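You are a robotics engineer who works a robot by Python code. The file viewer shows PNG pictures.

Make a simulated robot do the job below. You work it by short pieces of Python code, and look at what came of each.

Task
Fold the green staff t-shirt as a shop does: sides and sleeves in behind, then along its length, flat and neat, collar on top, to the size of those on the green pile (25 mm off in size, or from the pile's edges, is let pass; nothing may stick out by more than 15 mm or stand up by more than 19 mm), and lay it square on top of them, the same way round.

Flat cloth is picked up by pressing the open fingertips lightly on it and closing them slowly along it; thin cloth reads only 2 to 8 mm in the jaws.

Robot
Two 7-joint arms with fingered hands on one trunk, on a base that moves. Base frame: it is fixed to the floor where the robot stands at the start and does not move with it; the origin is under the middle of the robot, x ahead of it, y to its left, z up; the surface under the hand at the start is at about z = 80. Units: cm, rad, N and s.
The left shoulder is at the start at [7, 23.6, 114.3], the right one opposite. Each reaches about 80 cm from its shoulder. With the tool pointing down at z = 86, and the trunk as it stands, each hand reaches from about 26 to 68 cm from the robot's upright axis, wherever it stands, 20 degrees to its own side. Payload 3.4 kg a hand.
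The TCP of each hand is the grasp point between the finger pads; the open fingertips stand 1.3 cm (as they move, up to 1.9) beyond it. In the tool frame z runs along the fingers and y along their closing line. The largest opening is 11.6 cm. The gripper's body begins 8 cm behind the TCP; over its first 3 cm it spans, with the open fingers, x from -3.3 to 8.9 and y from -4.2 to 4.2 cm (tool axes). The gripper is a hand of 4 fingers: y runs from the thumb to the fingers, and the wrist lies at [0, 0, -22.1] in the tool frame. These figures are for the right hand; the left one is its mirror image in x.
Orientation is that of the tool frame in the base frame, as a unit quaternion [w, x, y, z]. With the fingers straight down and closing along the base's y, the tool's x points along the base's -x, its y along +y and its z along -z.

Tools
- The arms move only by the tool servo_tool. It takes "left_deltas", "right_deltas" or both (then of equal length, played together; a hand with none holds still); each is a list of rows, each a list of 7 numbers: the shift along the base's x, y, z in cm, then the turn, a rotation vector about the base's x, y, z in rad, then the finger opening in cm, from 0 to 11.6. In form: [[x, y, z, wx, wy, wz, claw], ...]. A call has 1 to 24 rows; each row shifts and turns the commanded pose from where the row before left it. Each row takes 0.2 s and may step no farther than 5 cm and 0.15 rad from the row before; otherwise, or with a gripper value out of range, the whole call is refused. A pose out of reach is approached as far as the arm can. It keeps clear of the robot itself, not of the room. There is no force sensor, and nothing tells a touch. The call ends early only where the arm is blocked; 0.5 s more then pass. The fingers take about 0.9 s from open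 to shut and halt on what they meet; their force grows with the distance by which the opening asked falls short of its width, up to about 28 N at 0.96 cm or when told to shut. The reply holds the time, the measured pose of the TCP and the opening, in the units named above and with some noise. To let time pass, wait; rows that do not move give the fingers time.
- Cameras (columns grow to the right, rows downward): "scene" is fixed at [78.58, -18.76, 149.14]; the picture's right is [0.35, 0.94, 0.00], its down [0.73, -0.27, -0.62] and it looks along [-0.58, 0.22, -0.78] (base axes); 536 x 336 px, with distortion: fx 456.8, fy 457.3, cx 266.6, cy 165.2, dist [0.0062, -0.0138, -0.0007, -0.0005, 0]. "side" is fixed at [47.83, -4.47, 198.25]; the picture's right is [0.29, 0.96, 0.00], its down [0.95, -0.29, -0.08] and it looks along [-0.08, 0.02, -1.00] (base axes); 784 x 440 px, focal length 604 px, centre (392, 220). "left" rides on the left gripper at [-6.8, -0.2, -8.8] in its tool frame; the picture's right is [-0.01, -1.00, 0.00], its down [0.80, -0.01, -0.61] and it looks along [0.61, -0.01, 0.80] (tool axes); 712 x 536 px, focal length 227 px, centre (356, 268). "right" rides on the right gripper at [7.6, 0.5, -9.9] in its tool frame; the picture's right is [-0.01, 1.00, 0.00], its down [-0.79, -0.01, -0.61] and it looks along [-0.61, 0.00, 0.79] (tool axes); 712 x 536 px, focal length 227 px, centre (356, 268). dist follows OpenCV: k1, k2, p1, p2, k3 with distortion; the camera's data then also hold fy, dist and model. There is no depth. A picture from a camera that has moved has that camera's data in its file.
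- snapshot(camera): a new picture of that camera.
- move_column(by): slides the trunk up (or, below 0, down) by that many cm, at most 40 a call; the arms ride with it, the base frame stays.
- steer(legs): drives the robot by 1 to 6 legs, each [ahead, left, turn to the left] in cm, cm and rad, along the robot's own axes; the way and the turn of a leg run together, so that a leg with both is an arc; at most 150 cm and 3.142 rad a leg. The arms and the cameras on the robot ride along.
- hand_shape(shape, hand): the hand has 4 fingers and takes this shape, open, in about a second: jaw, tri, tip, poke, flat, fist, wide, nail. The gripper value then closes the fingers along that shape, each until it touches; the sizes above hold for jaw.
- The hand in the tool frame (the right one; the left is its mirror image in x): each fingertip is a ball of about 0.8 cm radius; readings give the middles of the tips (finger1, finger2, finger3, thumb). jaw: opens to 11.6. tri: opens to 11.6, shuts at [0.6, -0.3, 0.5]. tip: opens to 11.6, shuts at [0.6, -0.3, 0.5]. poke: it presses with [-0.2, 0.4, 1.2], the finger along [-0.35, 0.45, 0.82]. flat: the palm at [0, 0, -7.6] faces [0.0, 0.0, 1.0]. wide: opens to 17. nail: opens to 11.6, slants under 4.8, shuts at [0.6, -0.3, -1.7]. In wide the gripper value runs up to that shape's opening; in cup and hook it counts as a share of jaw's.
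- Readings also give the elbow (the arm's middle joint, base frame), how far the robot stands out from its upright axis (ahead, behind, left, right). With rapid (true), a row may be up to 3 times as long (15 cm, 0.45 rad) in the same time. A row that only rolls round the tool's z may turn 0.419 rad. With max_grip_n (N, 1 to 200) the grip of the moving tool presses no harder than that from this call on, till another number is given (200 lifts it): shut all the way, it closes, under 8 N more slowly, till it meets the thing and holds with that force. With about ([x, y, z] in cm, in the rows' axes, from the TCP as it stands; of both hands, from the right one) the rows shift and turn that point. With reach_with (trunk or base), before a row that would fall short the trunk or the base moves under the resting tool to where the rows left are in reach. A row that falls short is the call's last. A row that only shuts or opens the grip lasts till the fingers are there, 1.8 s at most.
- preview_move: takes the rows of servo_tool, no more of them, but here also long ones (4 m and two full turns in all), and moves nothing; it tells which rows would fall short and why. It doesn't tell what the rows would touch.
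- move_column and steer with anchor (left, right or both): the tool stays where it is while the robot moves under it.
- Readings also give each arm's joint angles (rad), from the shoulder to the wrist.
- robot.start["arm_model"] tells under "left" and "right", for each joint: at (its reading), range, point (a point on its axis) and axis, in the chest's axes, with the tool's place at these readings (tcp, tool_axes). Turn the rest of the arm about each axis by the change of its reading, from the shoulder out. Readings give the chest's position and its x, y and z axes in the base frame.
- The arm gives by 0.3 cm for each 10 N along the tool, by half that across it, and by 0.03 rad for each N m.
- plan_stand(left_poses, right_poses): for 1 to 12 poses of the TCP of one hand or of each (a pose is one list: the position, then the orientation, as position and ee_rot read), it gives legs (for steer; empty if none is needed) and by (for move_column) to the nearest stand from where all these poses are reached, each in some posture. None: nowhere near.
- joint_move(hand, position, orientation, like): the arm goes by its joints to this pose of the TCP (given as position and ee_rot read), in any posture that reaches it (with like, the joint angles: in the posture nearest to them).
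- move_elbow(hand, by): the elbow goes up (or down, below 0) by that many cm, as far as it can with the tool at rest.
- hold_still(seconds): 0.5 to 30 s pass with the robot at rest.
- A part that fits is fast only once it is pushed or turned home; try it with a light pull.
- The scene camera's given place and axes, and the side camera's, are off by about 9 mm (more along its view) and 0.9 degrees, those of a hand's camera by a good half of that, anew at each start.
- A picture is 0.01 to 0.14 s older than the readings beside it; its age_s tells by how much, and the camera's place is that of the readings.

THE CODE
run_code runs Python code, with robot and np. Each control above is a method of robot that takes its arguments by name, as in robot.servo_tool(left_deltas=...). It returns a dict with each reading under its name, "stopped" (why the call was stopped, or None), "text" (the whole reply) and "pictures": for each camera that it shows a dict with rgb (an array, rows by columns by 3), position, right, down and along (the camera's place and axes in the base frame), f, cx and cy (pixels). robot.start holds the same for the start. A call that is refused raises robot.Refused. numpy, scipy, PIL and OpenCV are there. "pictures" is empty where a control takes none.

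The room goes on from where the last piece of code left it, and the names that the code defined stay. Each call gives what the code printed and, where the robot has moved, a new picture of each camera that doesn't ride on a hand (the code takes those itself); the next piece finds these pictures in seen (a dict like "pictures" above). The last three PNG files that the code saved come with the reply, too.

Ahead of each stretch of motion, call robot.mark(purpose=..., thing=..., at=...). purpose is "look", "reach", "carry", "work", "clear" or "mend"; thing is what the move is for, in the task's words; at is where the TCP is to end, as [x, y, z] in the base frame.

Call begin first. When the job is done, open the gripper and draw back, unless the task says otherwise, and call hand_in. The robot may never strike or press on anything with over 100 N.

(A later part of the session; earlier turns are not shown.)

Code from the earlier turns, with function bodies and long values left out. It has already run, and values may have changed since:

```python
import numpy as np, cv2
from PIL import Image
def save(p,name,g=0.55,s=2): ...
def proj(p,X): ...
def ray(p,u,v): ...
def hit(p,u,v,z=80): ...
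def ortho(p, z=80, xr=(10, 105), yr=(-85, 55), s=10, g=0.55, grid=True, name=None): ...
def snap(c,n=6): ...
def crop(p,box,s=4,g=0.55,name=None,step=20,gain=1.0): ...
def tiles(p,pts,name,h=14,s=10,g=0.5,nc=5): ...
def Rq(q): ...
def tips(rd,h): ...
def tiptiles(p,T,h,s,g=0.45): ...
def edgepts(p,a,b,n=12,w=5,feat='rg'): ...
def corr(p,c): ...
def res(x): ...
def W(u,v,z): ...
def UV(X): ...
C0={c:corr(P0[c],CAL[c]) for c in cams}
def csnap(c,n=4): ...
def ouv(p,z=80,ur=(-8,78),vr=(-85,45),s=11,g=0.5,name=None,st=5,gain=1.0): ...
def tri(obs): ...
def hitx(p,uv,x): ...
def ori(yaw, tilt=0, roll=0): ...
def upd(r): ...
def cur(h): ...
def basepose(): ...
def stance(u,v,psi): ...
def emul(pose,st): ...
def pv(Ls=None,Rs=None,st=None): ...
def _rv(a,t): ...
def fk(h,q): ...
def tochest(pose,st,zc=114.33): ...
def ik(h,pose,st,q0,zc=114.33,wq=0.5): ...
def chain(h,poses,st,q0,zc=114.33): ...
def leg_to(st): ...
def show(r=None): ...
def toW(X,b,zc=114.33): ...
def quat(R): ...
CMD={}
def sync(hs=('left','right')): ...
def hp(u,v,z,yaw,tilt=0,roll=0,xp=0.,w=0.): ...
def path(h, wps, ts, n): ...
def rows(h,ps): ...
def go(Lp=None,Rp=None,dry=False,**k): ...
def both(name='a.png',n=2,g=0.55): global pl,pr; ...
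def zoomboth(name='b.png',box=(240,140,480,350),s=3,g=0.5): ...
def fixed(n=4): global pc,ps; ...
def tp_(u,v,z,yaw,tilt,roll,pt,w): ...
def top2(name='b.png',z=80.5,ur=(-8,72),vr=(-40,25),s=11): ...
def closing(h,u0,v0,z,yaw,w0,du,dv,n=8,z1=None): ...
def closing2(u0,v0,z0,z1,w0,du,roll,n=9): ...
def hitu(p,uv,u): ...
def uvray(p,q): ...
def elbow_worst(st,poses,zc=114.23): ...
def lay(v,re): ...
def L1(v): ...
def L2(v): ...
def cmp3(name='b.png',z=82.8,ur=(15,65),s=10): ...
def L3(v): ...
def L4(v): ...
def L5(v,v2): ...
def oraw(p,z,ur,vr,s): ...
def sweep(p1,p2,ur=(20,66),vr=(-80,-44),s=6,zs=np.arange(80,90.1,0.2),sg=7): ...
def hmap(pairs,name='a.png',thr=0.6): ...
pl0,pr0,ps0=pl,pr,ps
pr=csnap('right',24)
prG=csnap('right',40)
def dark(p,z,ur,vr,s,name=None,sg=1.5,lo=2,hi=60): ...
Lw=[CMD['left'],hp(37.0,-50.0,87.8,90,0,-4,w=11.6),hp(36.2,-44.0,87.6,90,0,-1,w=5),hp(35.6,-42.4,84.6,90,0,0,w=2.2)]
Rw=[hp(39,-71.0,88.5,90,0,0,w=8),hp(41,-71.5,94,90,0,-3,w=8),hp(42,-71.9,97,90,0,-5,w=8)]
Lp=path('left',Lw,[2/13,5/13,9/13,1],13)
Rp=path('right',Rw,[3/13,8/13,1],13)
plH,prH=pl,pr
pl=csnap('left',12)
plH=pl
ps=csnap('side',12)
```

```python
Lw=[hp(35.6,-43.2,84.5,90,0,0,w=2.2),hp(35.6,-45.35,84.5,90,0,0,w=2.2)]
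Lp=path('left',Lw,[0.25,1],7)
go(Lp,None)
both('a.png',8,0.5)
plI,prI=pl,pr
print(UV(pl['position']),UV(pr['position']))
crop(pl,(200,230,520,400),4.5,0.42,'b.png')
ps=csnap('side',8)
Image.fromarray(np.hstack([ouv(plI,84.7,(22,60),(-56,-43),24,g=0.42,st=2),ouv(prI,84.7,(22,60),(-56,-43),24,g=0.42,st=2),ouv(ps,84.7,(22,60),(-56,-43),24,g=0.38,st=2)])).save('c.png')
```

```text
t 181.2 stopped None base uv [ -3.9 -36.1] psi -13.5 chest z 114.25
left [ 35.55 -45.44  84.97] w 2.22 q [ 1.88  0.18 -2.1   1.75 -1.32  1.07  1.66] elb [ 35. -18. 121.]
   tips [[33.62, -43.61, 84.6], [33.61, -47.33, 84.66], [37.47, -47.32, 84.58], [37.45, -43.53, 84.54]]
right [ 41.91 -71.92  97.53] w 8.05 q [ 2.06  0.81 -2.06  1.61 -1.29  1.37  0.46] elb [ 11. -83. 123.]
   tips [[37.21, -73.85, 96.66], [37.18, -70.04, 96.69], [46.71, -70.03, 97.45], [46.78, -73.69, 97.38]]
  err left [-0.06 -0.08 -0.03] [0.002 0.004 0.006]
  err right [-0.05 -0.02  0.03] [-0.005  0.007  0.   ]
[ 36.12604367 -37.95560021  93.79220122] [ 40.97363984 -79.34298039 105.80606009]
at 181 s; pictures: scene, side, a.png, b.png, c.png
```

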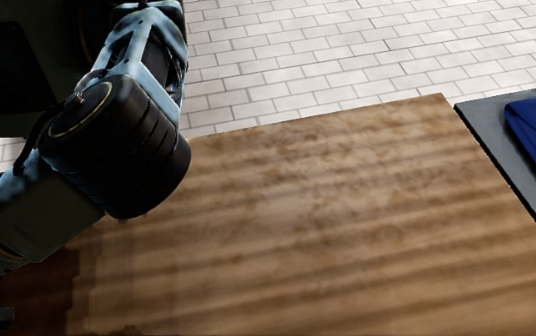

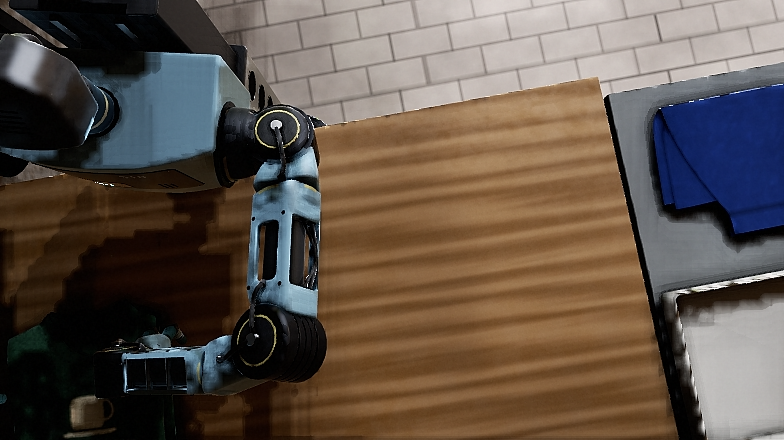

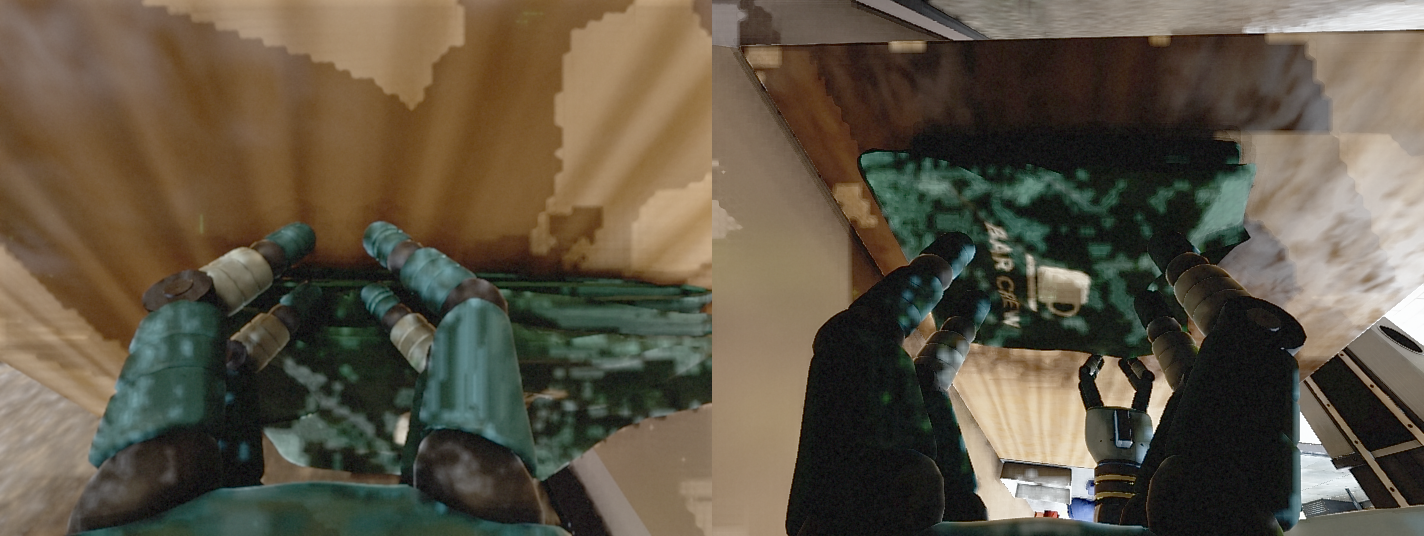

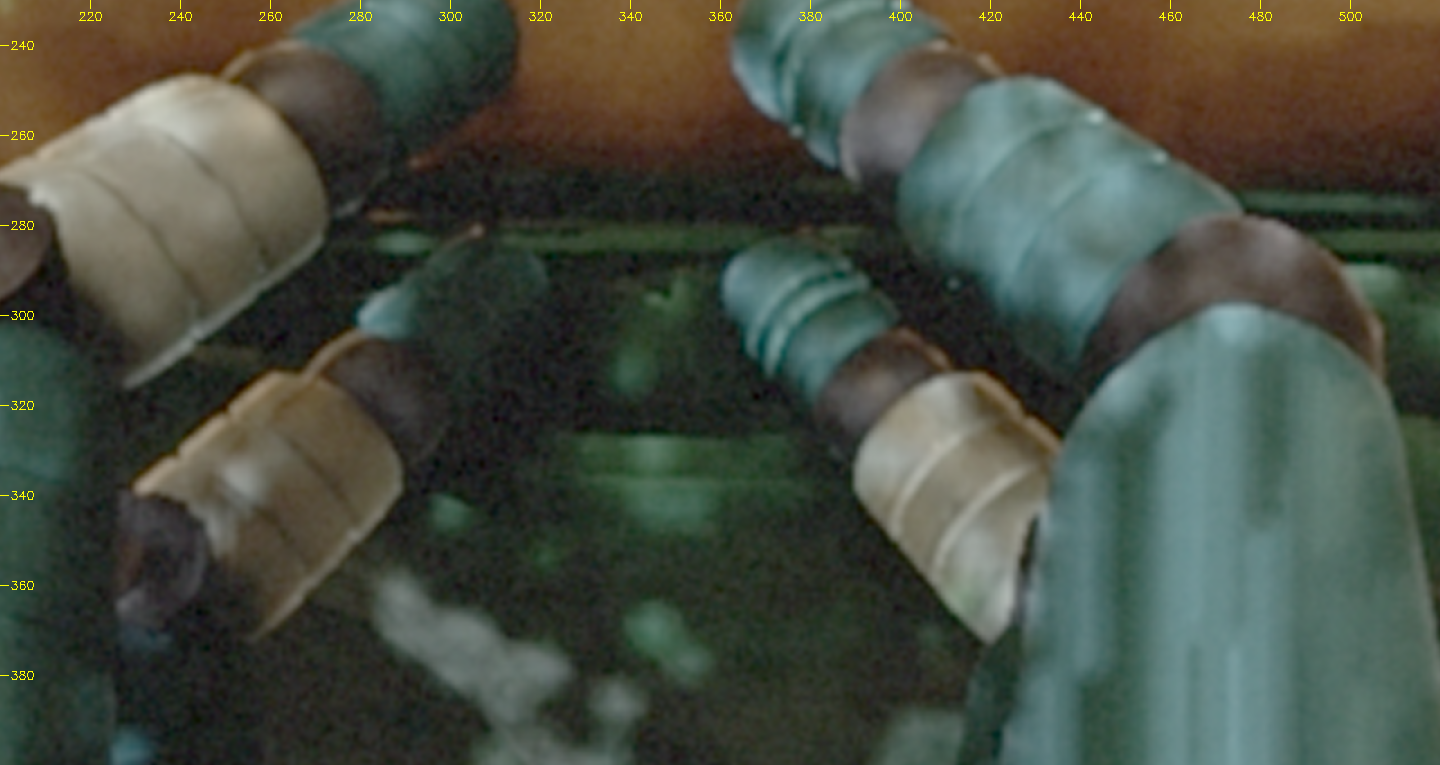

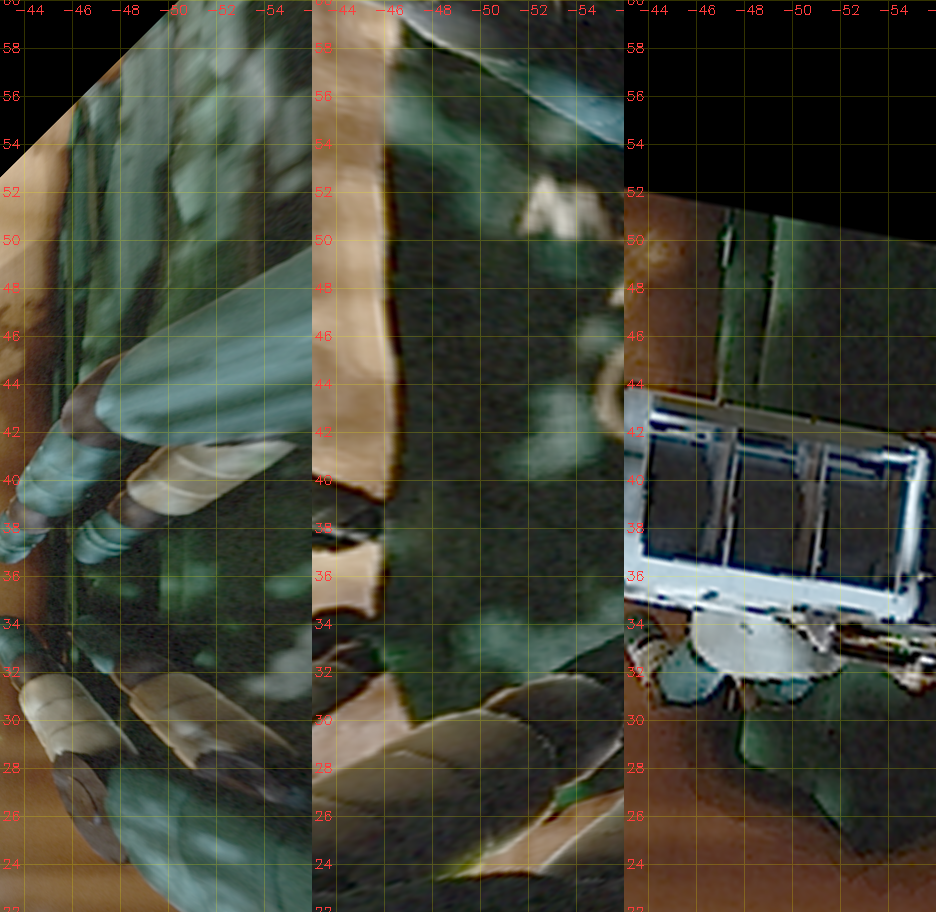

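```python
Lw=[hp(35.6,-43.9,85.0,90,0,0,w=2.2),hp(36.8,-44.8,89.5,90,0,-1,w=4),hp(41,-51,95,90,0,-5,w=8)]
robot.mark(purpose='clear',thing='green staff t-shirt',at=[float(a) for a in Lw[-1][0]])
Lp=path('left',Lw,[0.25,0.55,1],10)
go(Lp,None)
both('a.png',8,0.5)
plJ,prJ=pl,pr
print(UV(pl['position']),UV(pr['position']))
ps=csnap('side',8)
Image.fromarray(np.hstack([ouv(pl0,85,(22,66),(-56,-43),22,g=0.42,st=2),ouv(plJ,85,(22,66),(-56,-43),22,g=0.42,st=2),ouv(prJ,85,(22,66),(-56,-43),22,g=0.42,st=2),ouv(ps,85,(22,66),(-56,-43),22,g=0.38,st=2)])).save('c.png')
Image.fromarray(np.hstack([ouv(p,85,(22,66),(-81,-68),22,g=g,st=2,gain=k) for p,g,k in ((pr0,0.5,3),(prJ,0.5,3),(plJ,0.42,1),(ps,0.38,1))])).save('b.png')
```

```text
t 183.8 stopped None base uv [ -3.9 -36.1] psi -13.5 chest z 114.25
left [ 40.98 -51.12  95.5 ] w 7.96 q [ 1.98  0.05 -1.94  1.42 -1.19  1.31  1.48] elb [ 33. -22. 124.]
   tips [[36.16, -49.21, 94.65], [36.3, -53.05, 94.74], [45.75, -53.02, 95.48], [45.7, -49.15, 95.39]]
right [ 41.91 -71.9   97.53] w 8.05 q [ 2.06  0.81 -2.06  1.61 -1.29  1.37  0.46] elb [ 11. -83. 123.]
   tips [[37.21, -73.83, 96.66], [37.18, -70.02, 96.69], [46.71, -70.01, 97.45], [46.78, -73.67, 97.38]]
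  err left [ 0.01 -0.12  0.  ] [-0.001  0.005  0.005]
  err right [-0.05  0.    0.03] [-0.005  0.007  0.   ]
[ 40.84738142 -43.57616829 104.38677149] [ 40.97138107 -79.32325254 105.8160688 ]
at 184 s; pictures: scene, side, a.png, c.png, b.png
```

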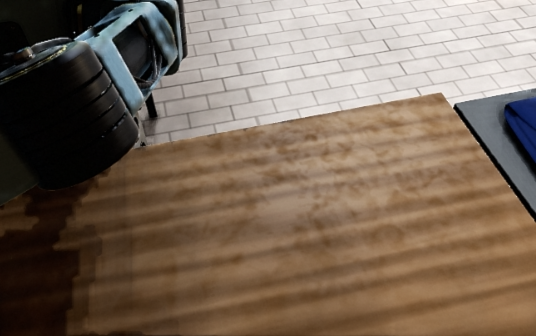

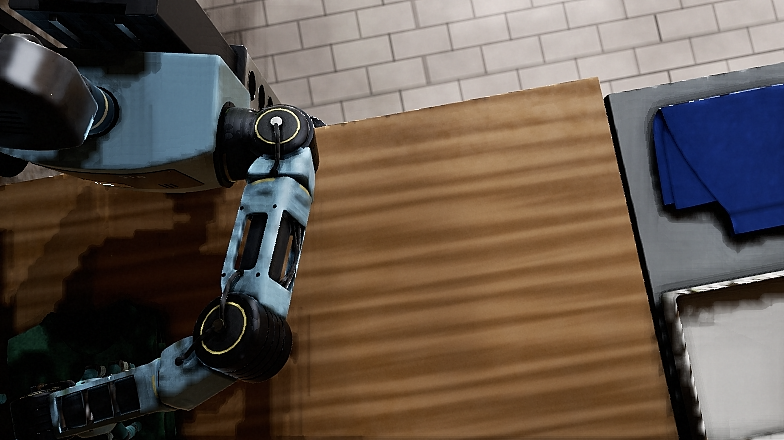

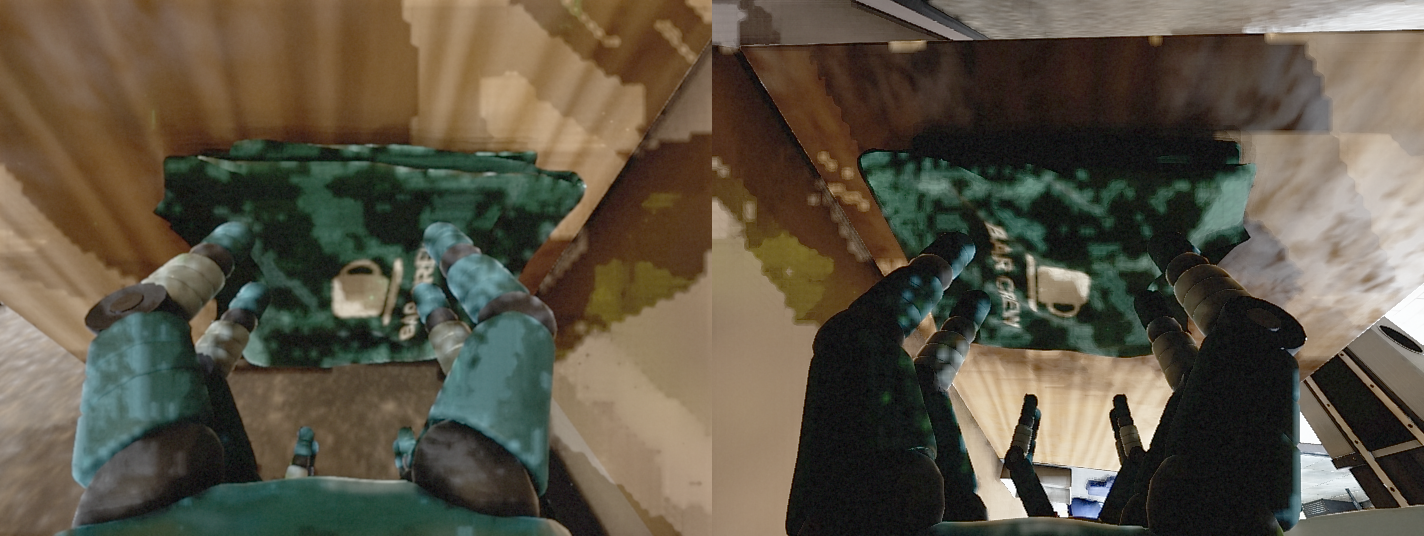

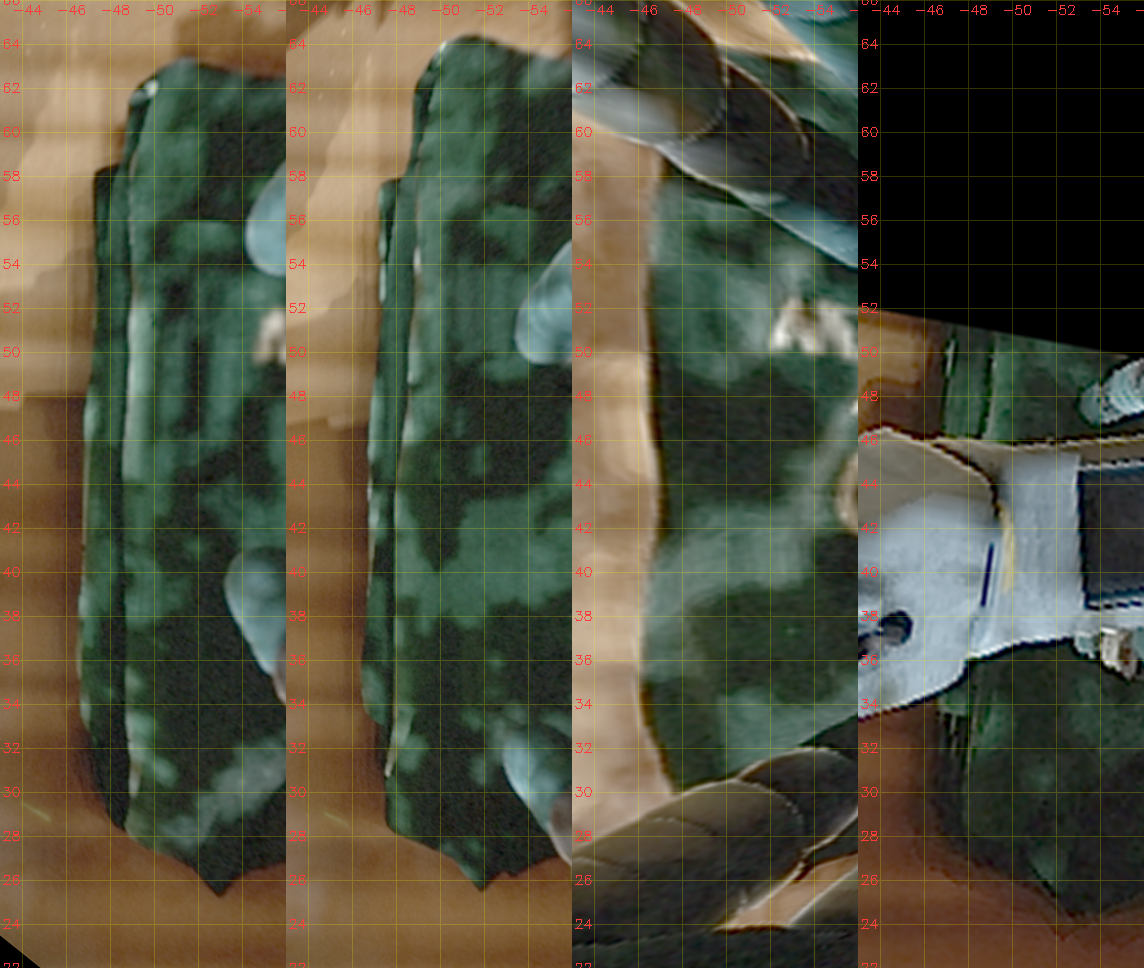

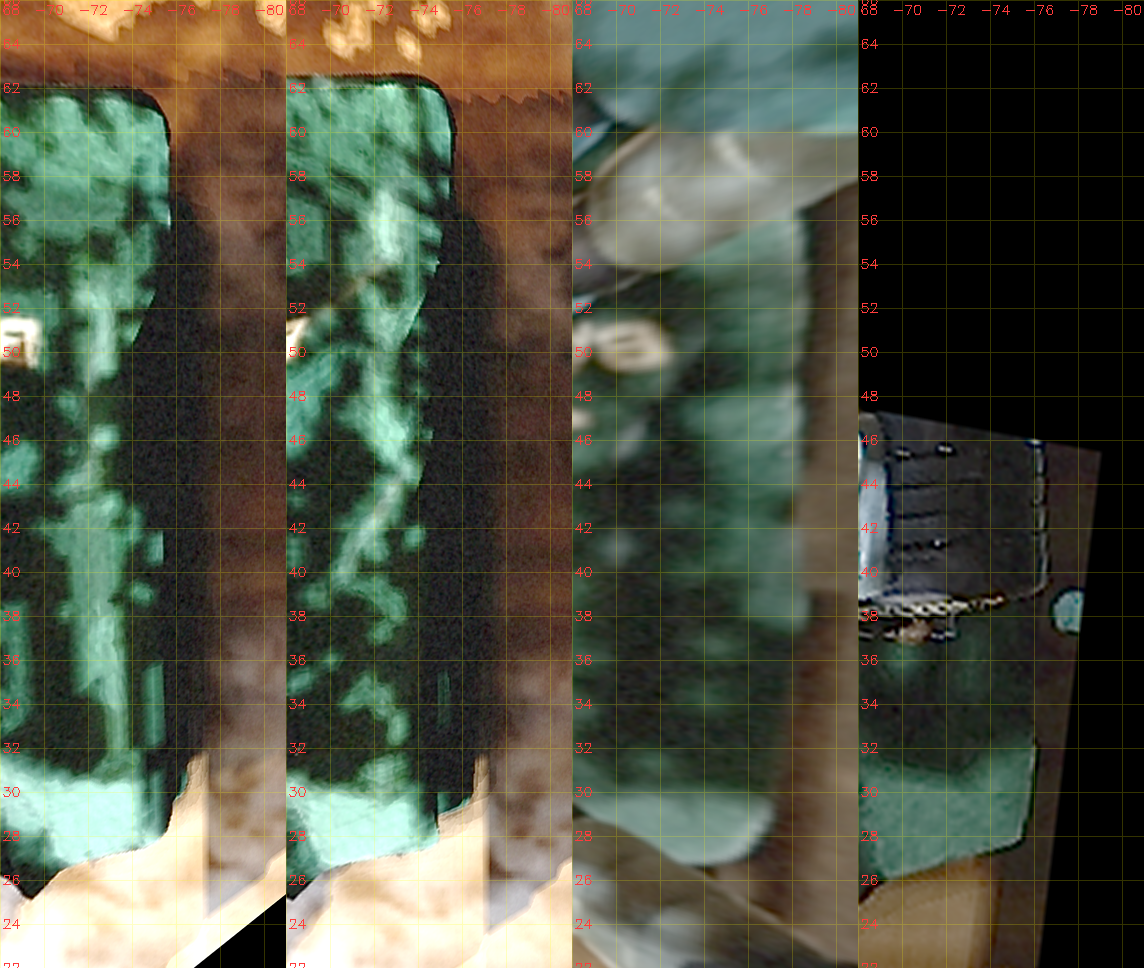

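```python
plJ=csnap('left',16); prJ=csnap('right',16)
HJ=hmap([(plJ,prJ),(pl0,pr0)],'a.png',thr=0.55)
Image.fromarray(np.hstack([ouv(p,86.3,(22,66),(-80,-44),20,g=0.42,st=2) for p in (plJ,prJ)])).save('b.png')
crop(prJ,(130,120,560,370),3.6,0.42,'c.png');
```

```text
at 184 s; pictures: a.png, b.png, c.png
```

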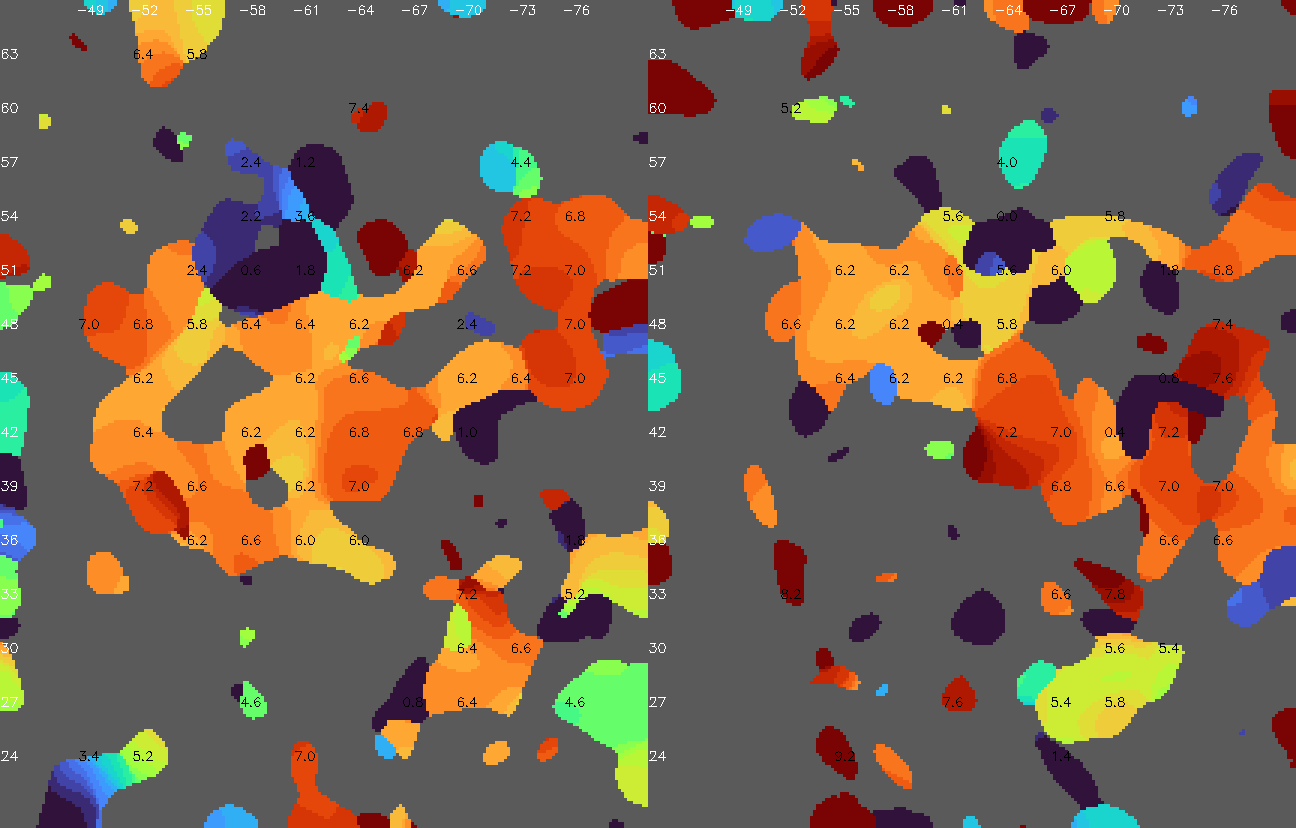

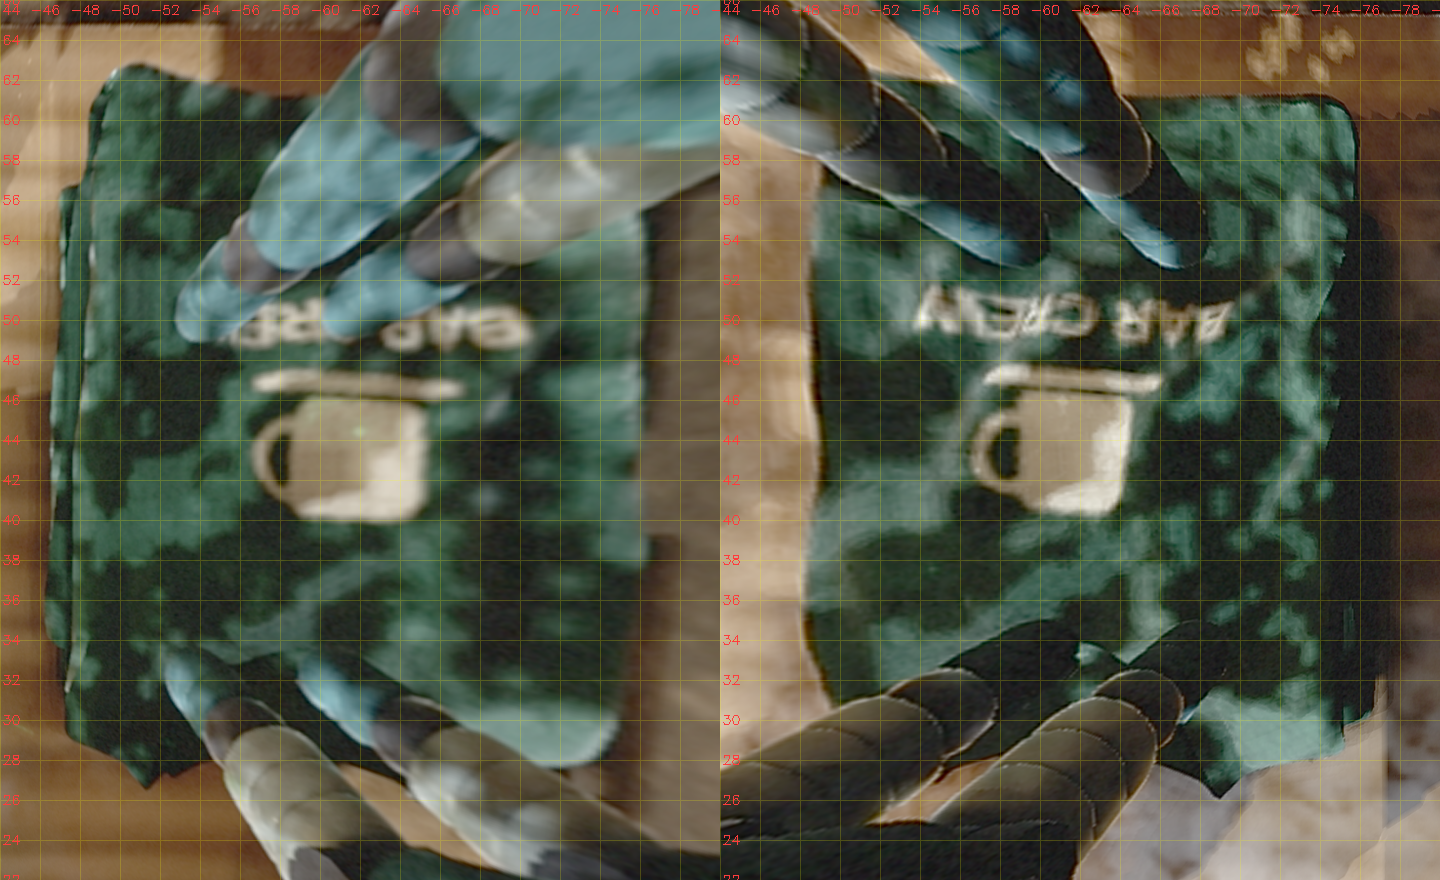

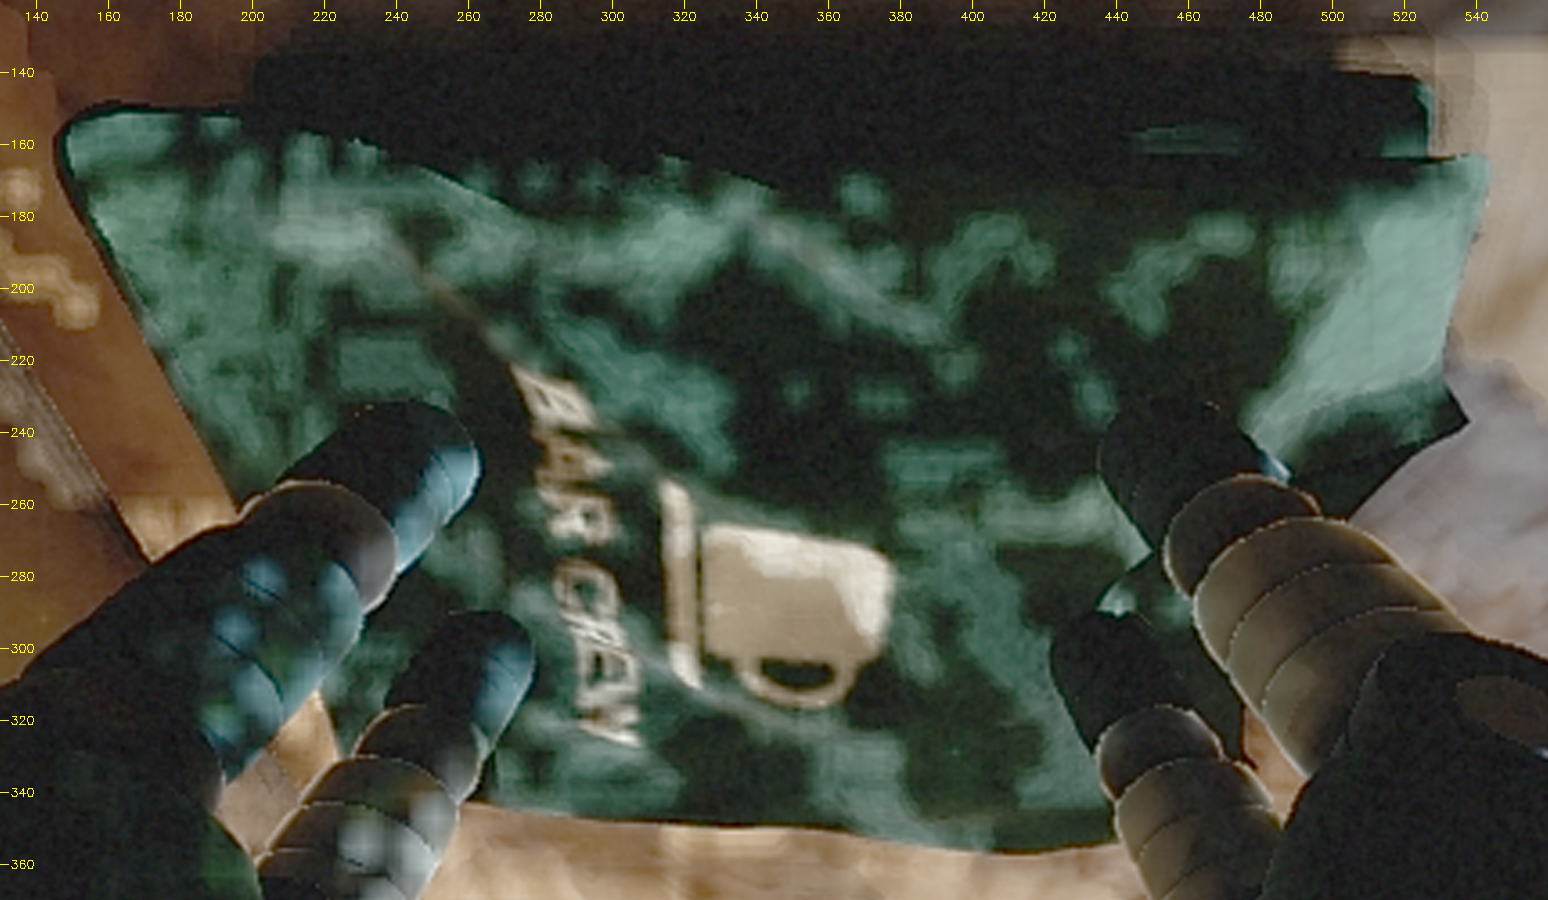

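```python
A=crop(pl0,(420,145,500,225),7,0.45,step=10); B=crop(plJ,(515,140,595,220),7,0.45,step=10); C=crop(plH,(632,295,712,375),7,0.45,step=10)
Image.fromarray(np.hstack([A,B,C])).save('a.png')
A=crop(pr0,(210,115,290,195),7,0.5,step=10,gain=3); B=crop(prJ,(140,120,220,200),7,0.5,step=10,gain=3)
Image.fromarray(np.hstack([A,B])).save('b.png')
def sil(p,side,us,z0=86.3):
    # outer silhouette of the green cloth along v, at projection plane z0
    out=[]
    vs=np.arange(-70,-83,-0.05) if side=='R' else np.arange(-54,-42,0.05)
    im=cv2.GaussianBlur(p['rgb'].astype(np.float32),(0,0),0.6)
    for u in us:
        Vv,Uu=np.meshgrid(vs,u+np.array([-.3,0,.3])); uv=proj(p,W(Uu,Vv,z0)).astype(np.float32)
        o=cv2.remap(im,uv[...,0],uv[...,1],cv2.INTER_LINEAR).mean(0); d=o[:,0]-0.8*o[:,1]
        ref=np.median(d[-25:]); i=np.where(d<0.4*ref)[0]
        out.append(vs[i[-1]] if len(i) and ref>2 else np.nan)
    return np.array(out)
def edge_h(p,side,vn,us,r=0.7,z0=86.3):
    s=sil(p,side,us,z0); c=UV(p['position']); res=[]
    for u,v in zip(us,s):
        vc=vn(u)+(r if side=='R' else -r); m=(c[2]-z0)/abs(v-c[1]); zl=c[2]-m*abs(vc-c[1]); zc=zl-r*np.sqrt(1+m*m)
        res.append((c[0]+(u-c[0])*(c[2]-zc-r)/(c[2]-z0),zc+r))
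    return np.array(res)
us=np.arange(30,60,1.5)
vL=lambda u:np.interp(u,[28,36,43,48,54,60],[-47.5,-47.7,-47.75,-48.2,-48.6,-48.6]); vR=lambda u:np.interp(u,[28,34,46,52,58],[-74.6,-74.9,-74.9,-75.0,-75.6])
print('L now',edge_h(prJ,'L',vL,us).round(1).tolist())
print('R now',edge_h(plJ,'R',vR,us).round(1).tolist())
print('L before',edge_h(pr0,'L',lambda u:-48.4,us).round(1).tolist())
print('R before',edge_h(pl0,'R',lambda u:-75.6,us).round(1).tolist())
```

```text
L now [[29.7, 85.7], [31.2, 85.6], [32.9, 86.1], [34.5, 86.3], [36.0, 86.3], [37.5, 86.2], [39.0, 86.2], [40.5, 86.0], [42.0, 85.9], [43.6, 85.8], [45.1, 86.0], [46.5, 86.2], [48.0, 86.3], [49.4, 86.5], [50.8, 86.6], [52.3, 86.7], [53.7, 86.7], [55.2, 86.7], [56.9, 86.4], [57.9, 87.0]]
R now [[30.6, 87.3], [31.9, 87.1], [33.3, 87.0], [34.8, 87.1], [36.3, 87.4], [37.7, 87.6], [39.1, 87.7], [40.5, 87.3], [41.9, 87.1], [43.4, 87.2], [44.7, 87.4], [46.1, 87.6], [47.5, 87.5], [48.9, 87.6], [50.2, 87.7], [51.5, 87.8], [52.9, 87.8], [54.2, 87.8], [nan, nan], [nan, nan]]
L before [[nan, nan], [nan, nan], [34.5, 89.0], [35.9, 89.2], [36.9, 88.6], [37.8, 87.1], [39.1, 86.6], [40.6, 86.6], [42.0, 86.4], [43.5, 86.3], [45.0, 86.3], [46.5, 86.3], [48.0, 86.4], [49.5, 86.5], [50.9, 86.6], [52.5, 86.4], [54.0, 86.4], [55.4, 86.5], [57.0, 86.2], [58.5, 86.4]]
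R before [[31.7, 88.7], [31.6, 86.5], [33.6, 87.4], [35.1, 87.6], [36.6, 87.8], [38.1, 88.0], [39.6, 88.4], [40.8, 87.5], [42.2, 87.9], [43.6, 87.9], [45.0, 88.1], [46.4, 88.5], [47.7, 88.7], [49.3, 87.4], [50.7, 87.6], [52.0, 87.9], [53.3, 88.1], [54.6, 88.3], [56.0, 88.3], [nan, nan]]
at 184 s; pictures: a.png, b.png
```

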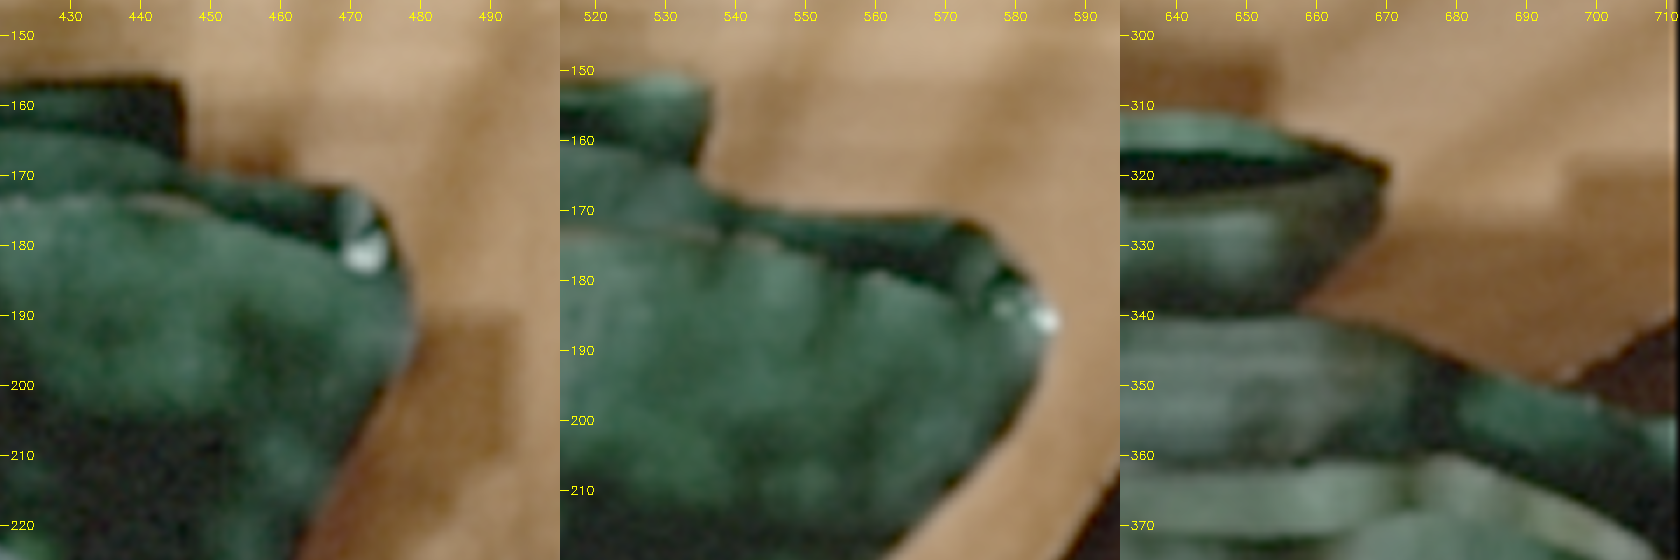

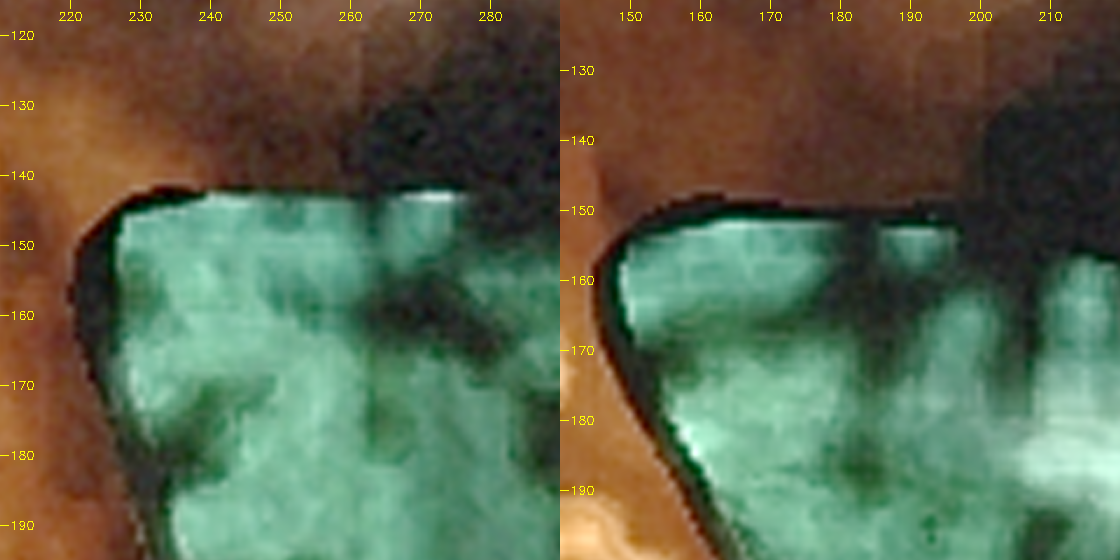

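```python
def T_(obs):
    X,e=tri(obs); return UV(X).round(2),e
print('pile FL corner',T_([(pl0,(445,157)),(plJ,(536,153)),(plH,(670.5,319))]))
print('pile far edge pt',T_([(pl0,(446,167)),(plJ,(534,165)),(plH,(658,338))]))
print('shirt FL under corner',T_([(pl0,(472,172)),(plJ,(573,172))]))
print('shirt FL nose',T_([(pl0,(479,191)),(plJ,(585,189))]))
for z in (84,85,86,87): print(z,'FL nose',UV(hit(pl0,479,191,z)).round(1),UV(hit(plJ,585,189,z)).round(1),'FR',UV(hit(pr0,221,160,z)).round(1),UV(hit(prJ,145,160,z)).round(1))
print('FR nose',T_([(pr0,(221,160)),(prJ,(145,160))]))
Image.fromarray(np.vstack([np.hstack([ouv(p,z,(54,68),(-80,-44),22,g=0.45,st=2) for p in ps_]) for ps_,z in (((pl0,pr0),86),((plJ,prJ),86),((plH,prH),86))])).save('a.png')
```

```text
pile FL corner (array([ 59.18, -47.69,  83.16]), [0.06, 0.02, 0.06])
pile far edge pt (array([ 58.92, -48.71,  83.87]), [0.23, 0.15, 0.35])
shirt FL under corner (array([ 61.07, -48.66,  85.81]), [0.0, 0.0])
shirt FL nose (array([ 61.16, -49.76,  87.61]), [0.25, 0.25])
84 FL nose [ 64.  -51.4  84. ] [ 65.4 -50.8  84. ] FR [ 62.7 -73.8  84. ] [ 63.2 -74.5  84. ]
85 FL nose [ 63.2 -51.   85. ] [ 64.2 -50.4  85. ] FR [ 61.9 -74.1  85. ] [ 62.2 -74.7  85. ]
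86 FL nose [ 62.5 -50.6  86. ] [ 63.  -50.1  86. ] FR [ 61.2 -74.3  86. ] [ 61.2 -74.9  86. ]
87 FL nose [ 61.7 -50.3  87. ] [ 61.8 -49.7  87. ] FR [ 60.4 -74.5  87. ] [ 60.2 -75.2  87. ]
FR nose (array([ 60.49, -74.8 ,  86.8 ]), [0.31, 0.31])
at 184 s; pictures: a.png
```

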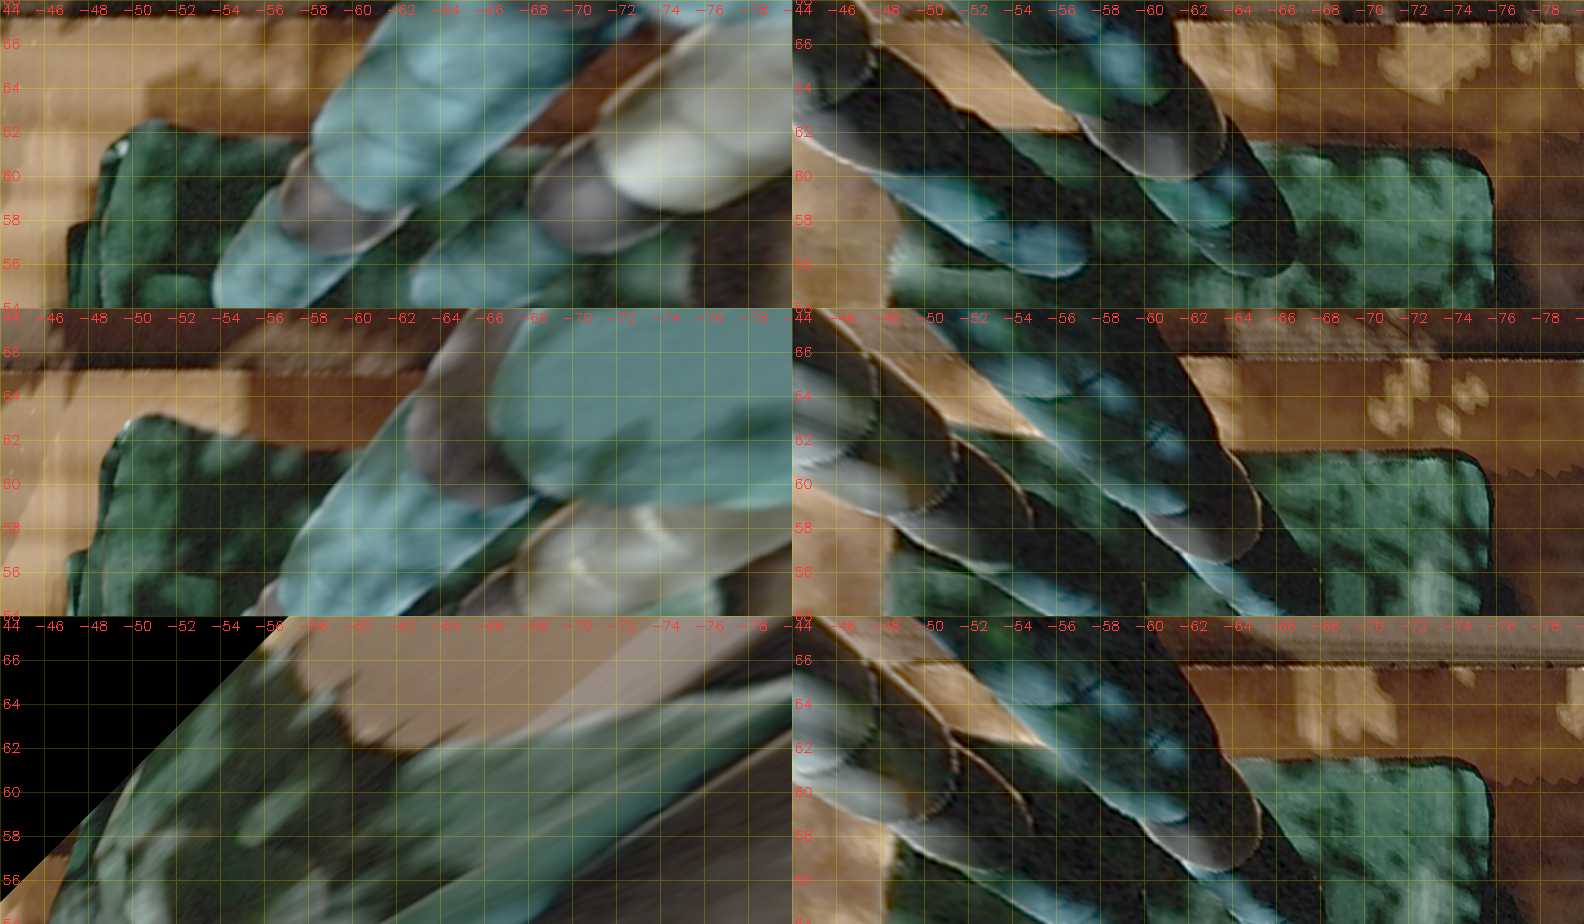

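```python
G=dict(globals()); seenid=set()
def rep(k,v):
    if isinstance(v,dict) and 'rgb' in v and 'position' in v:
        if id(v) in seenid: return
        seenid.add(id(v)); print(k,UV(np.array(v['position'])).round(1),v['rgb'].shape[:2])
    elif isinstance(v,dict) and len(v)<60 and k.count('[')<3:
        for a,b in v.items(): rep(f'{k}[{a!r}]',b)
    elif isinstance(v,(list,tuple)) and len(v)<60 and k.count('[')<3:
        for a,b in enumerate(v): rep(f'{k}[{a}]',b)
for k,v in G.items():
    if not k.startswith('__') and k!='G': rep(k,v)
```

```text
seen['scene'] [ 62.  -12.7 149.1] (336, 536)
seen['side'] [ 29.8  -2.  198.2] (440, 784)
P['scene'] [ 62.  -12.7 149.1] (336, 536)
P['side'] [ 29.8  -2.  198.2] (440, 784)
P['left'] [ 25.3  15.8 119.5] (536, 712)
P['right'] [ 12.8 -17.8 121.3] (536, 712)
P0['scene'] [ 62.  -12.7 149.1] (336, 536)
P0['side'] [ 29.8  -2.  198.2] (440, 784)
P0['left'] [ 25.3  15.8 119.5] (536, 712)
P0['right'] [ 12.8 -17.8 121.3] (536, 712)
S['pictures']['scene'] [ 62.  -12.7 149.1] (336, 536)
S['pictures']['right'] [ 12.8 -17.8 121.3] (536, 712)
S['pictures']['left'] [ 25.3  15.8 119.5] (536, 712)
S['pictures']['side'] [ 29.8  -2.  198.2] (440, 784)
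a [ 36.6 -44.2  95. ] (536, 712)
b [ 38.7 -78.5  94.9] (536, 712)
C0['scene'] [ 62.  -13.  149.8] (336, 536)
C0['side'] [ 29.6  -2.5 198.6] (440, 784)
C0['left'] [ 25.3  15.5 118.6] (536, 712)
C0['right'] [ 12.9 -18.4 120.6] (536, 712)
pl [ 40.8 -43.6 104.4] (536, 712)
pr [ 41.  -79.3 105.8] (536, 712)
rr['pictures']['right'] [ 33.5  23.6 104.6] (536, 712)
pc [ 62.  -13.  149.8] (336, 536)
ps [ 29.6  -2.5 198.6] (440, 784)
pl0 [ 45.4 -42.3 108.4] (536, 712)
pr0 [ 44.6 -79.3 107.6] (536, 712)
ps0 [ 29.6  -2.5 198.6] (440, 784)
plA [ 39.4 -44.9  96.2] (536, 712)
prA [ 38.7 -79.1  95.8] (536, 712)
plB [ 39.5 -44.   95.9] (536, 712)
prB [ 38.8 -78.4  95.6] (536, 712)
plC [ 39.5 -44.1  95.2] (536, 712)
prC [ 38.7 -78.4  94.8] (536, 712)
plD [ 39.4 -44.9  95.3] (536, 712)
prD [ 38.8 -79.2  94.8] (536, 712)
plE [ 36.9 -45.3  97.1] (536, 712)
prE [ 38.7 -79.2  94.8] (536, 712)
plG [ 36.7 -43.   95. ] (536, 712)
prG [ 38.7 -78.5  94.9] (536, 712)
plH [ 36.2 -35.1  93.8] (536, 712)
prH [ 41.  -79.3 105.8] (536, 712)
plI [ 36.1 -38.   93.8] (536, 712)
prI [ 41.  -79.3 105.8] (536, 712)
plJ [ 40.8 -43.6 104.4] (536, 712)
prJ [ 41.  -79.3 105.8] (536, 712)
at 184 s; pictures: none, as the robot has not moved
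```

```python
Image.fromarray(np.hstack([ouv(C0[c],83,(18,68),(-82,-42),13,g=0.45,st=2) for c in ('side','left','right')])).save('a.png')
Image.fromarray(np.hstack([(255*(C0[c]['rgb']/255.)**0.5).astype(np.uint8) for c in ('left','right')])).save('b.png')
import os,glob
print([ (f,round(os.path.getmtime(f))) for f in glob.glob('*')][:50])
for z in (82.5,83.2,84): print(z,UV(hit(plH,658,338,z)).round(1),UV(hit(plH,668,326,z)).round(1),UV(hit(plH,670.5,319,z)).round(1))
for z in (80.5,81.5,82.5,83.2): print(z,'pile FR',UV(hit(pr0,260,135,z)).round(1),UV(hit(prJ,200,138,z)).round(1),UV(hit(pr0,260,141,z)).round(1),UV(hit(prJ,200,148,z)).round(1))
```

```text
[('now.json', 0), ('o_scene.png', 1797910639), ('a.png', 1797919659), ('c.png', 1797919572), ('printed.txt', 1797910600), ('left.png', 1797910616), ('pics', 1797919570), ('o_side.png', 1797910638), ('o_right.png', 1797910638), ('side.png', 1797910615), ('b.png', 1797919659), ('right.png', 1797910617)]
82.5 [ 61.7 -50.8  82.5] [ 61.2 -49.3  82.5] [ 60.6 -48.4  82.5]
83.2 [ 60.1 -49.9  83.2] [ 59.6 -48.4  83.2] [ 59.1 -47.6  83.2]
84 [ 58.3 -48.7  84. ] [ 57.9 -47.4  84. ] [ 57.4 -46.7  84. ]
80.5 pile FR [ 59.6 -75.7  80.5] [ 59.4 -75.9  80.5] [ 59.7 -75.1  80.5] [ 59.8 -75.   80.5]
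81.5 pile FR [ 59.  -75.9  81.5] [ 58.6 -76.1  81.5] [ 59.2 -75.3  81.5] [ 59.  -75.2  81.5]
82.5 pile FR [ 58.4 -76.   82.5] [ 57.9 -76.2  82.5] [ 58.6 -75.4  82.5] [ 58.3 -75.3  82.5]
83.2 pile FR [ 58.1 -76.1  83.2] [ 57.4 -76.3  83.2] [ 58.2 -75.5  83.2] [ 57.8 -75.4  83.2]
at 184 s; pictures: a.png, b.png
```

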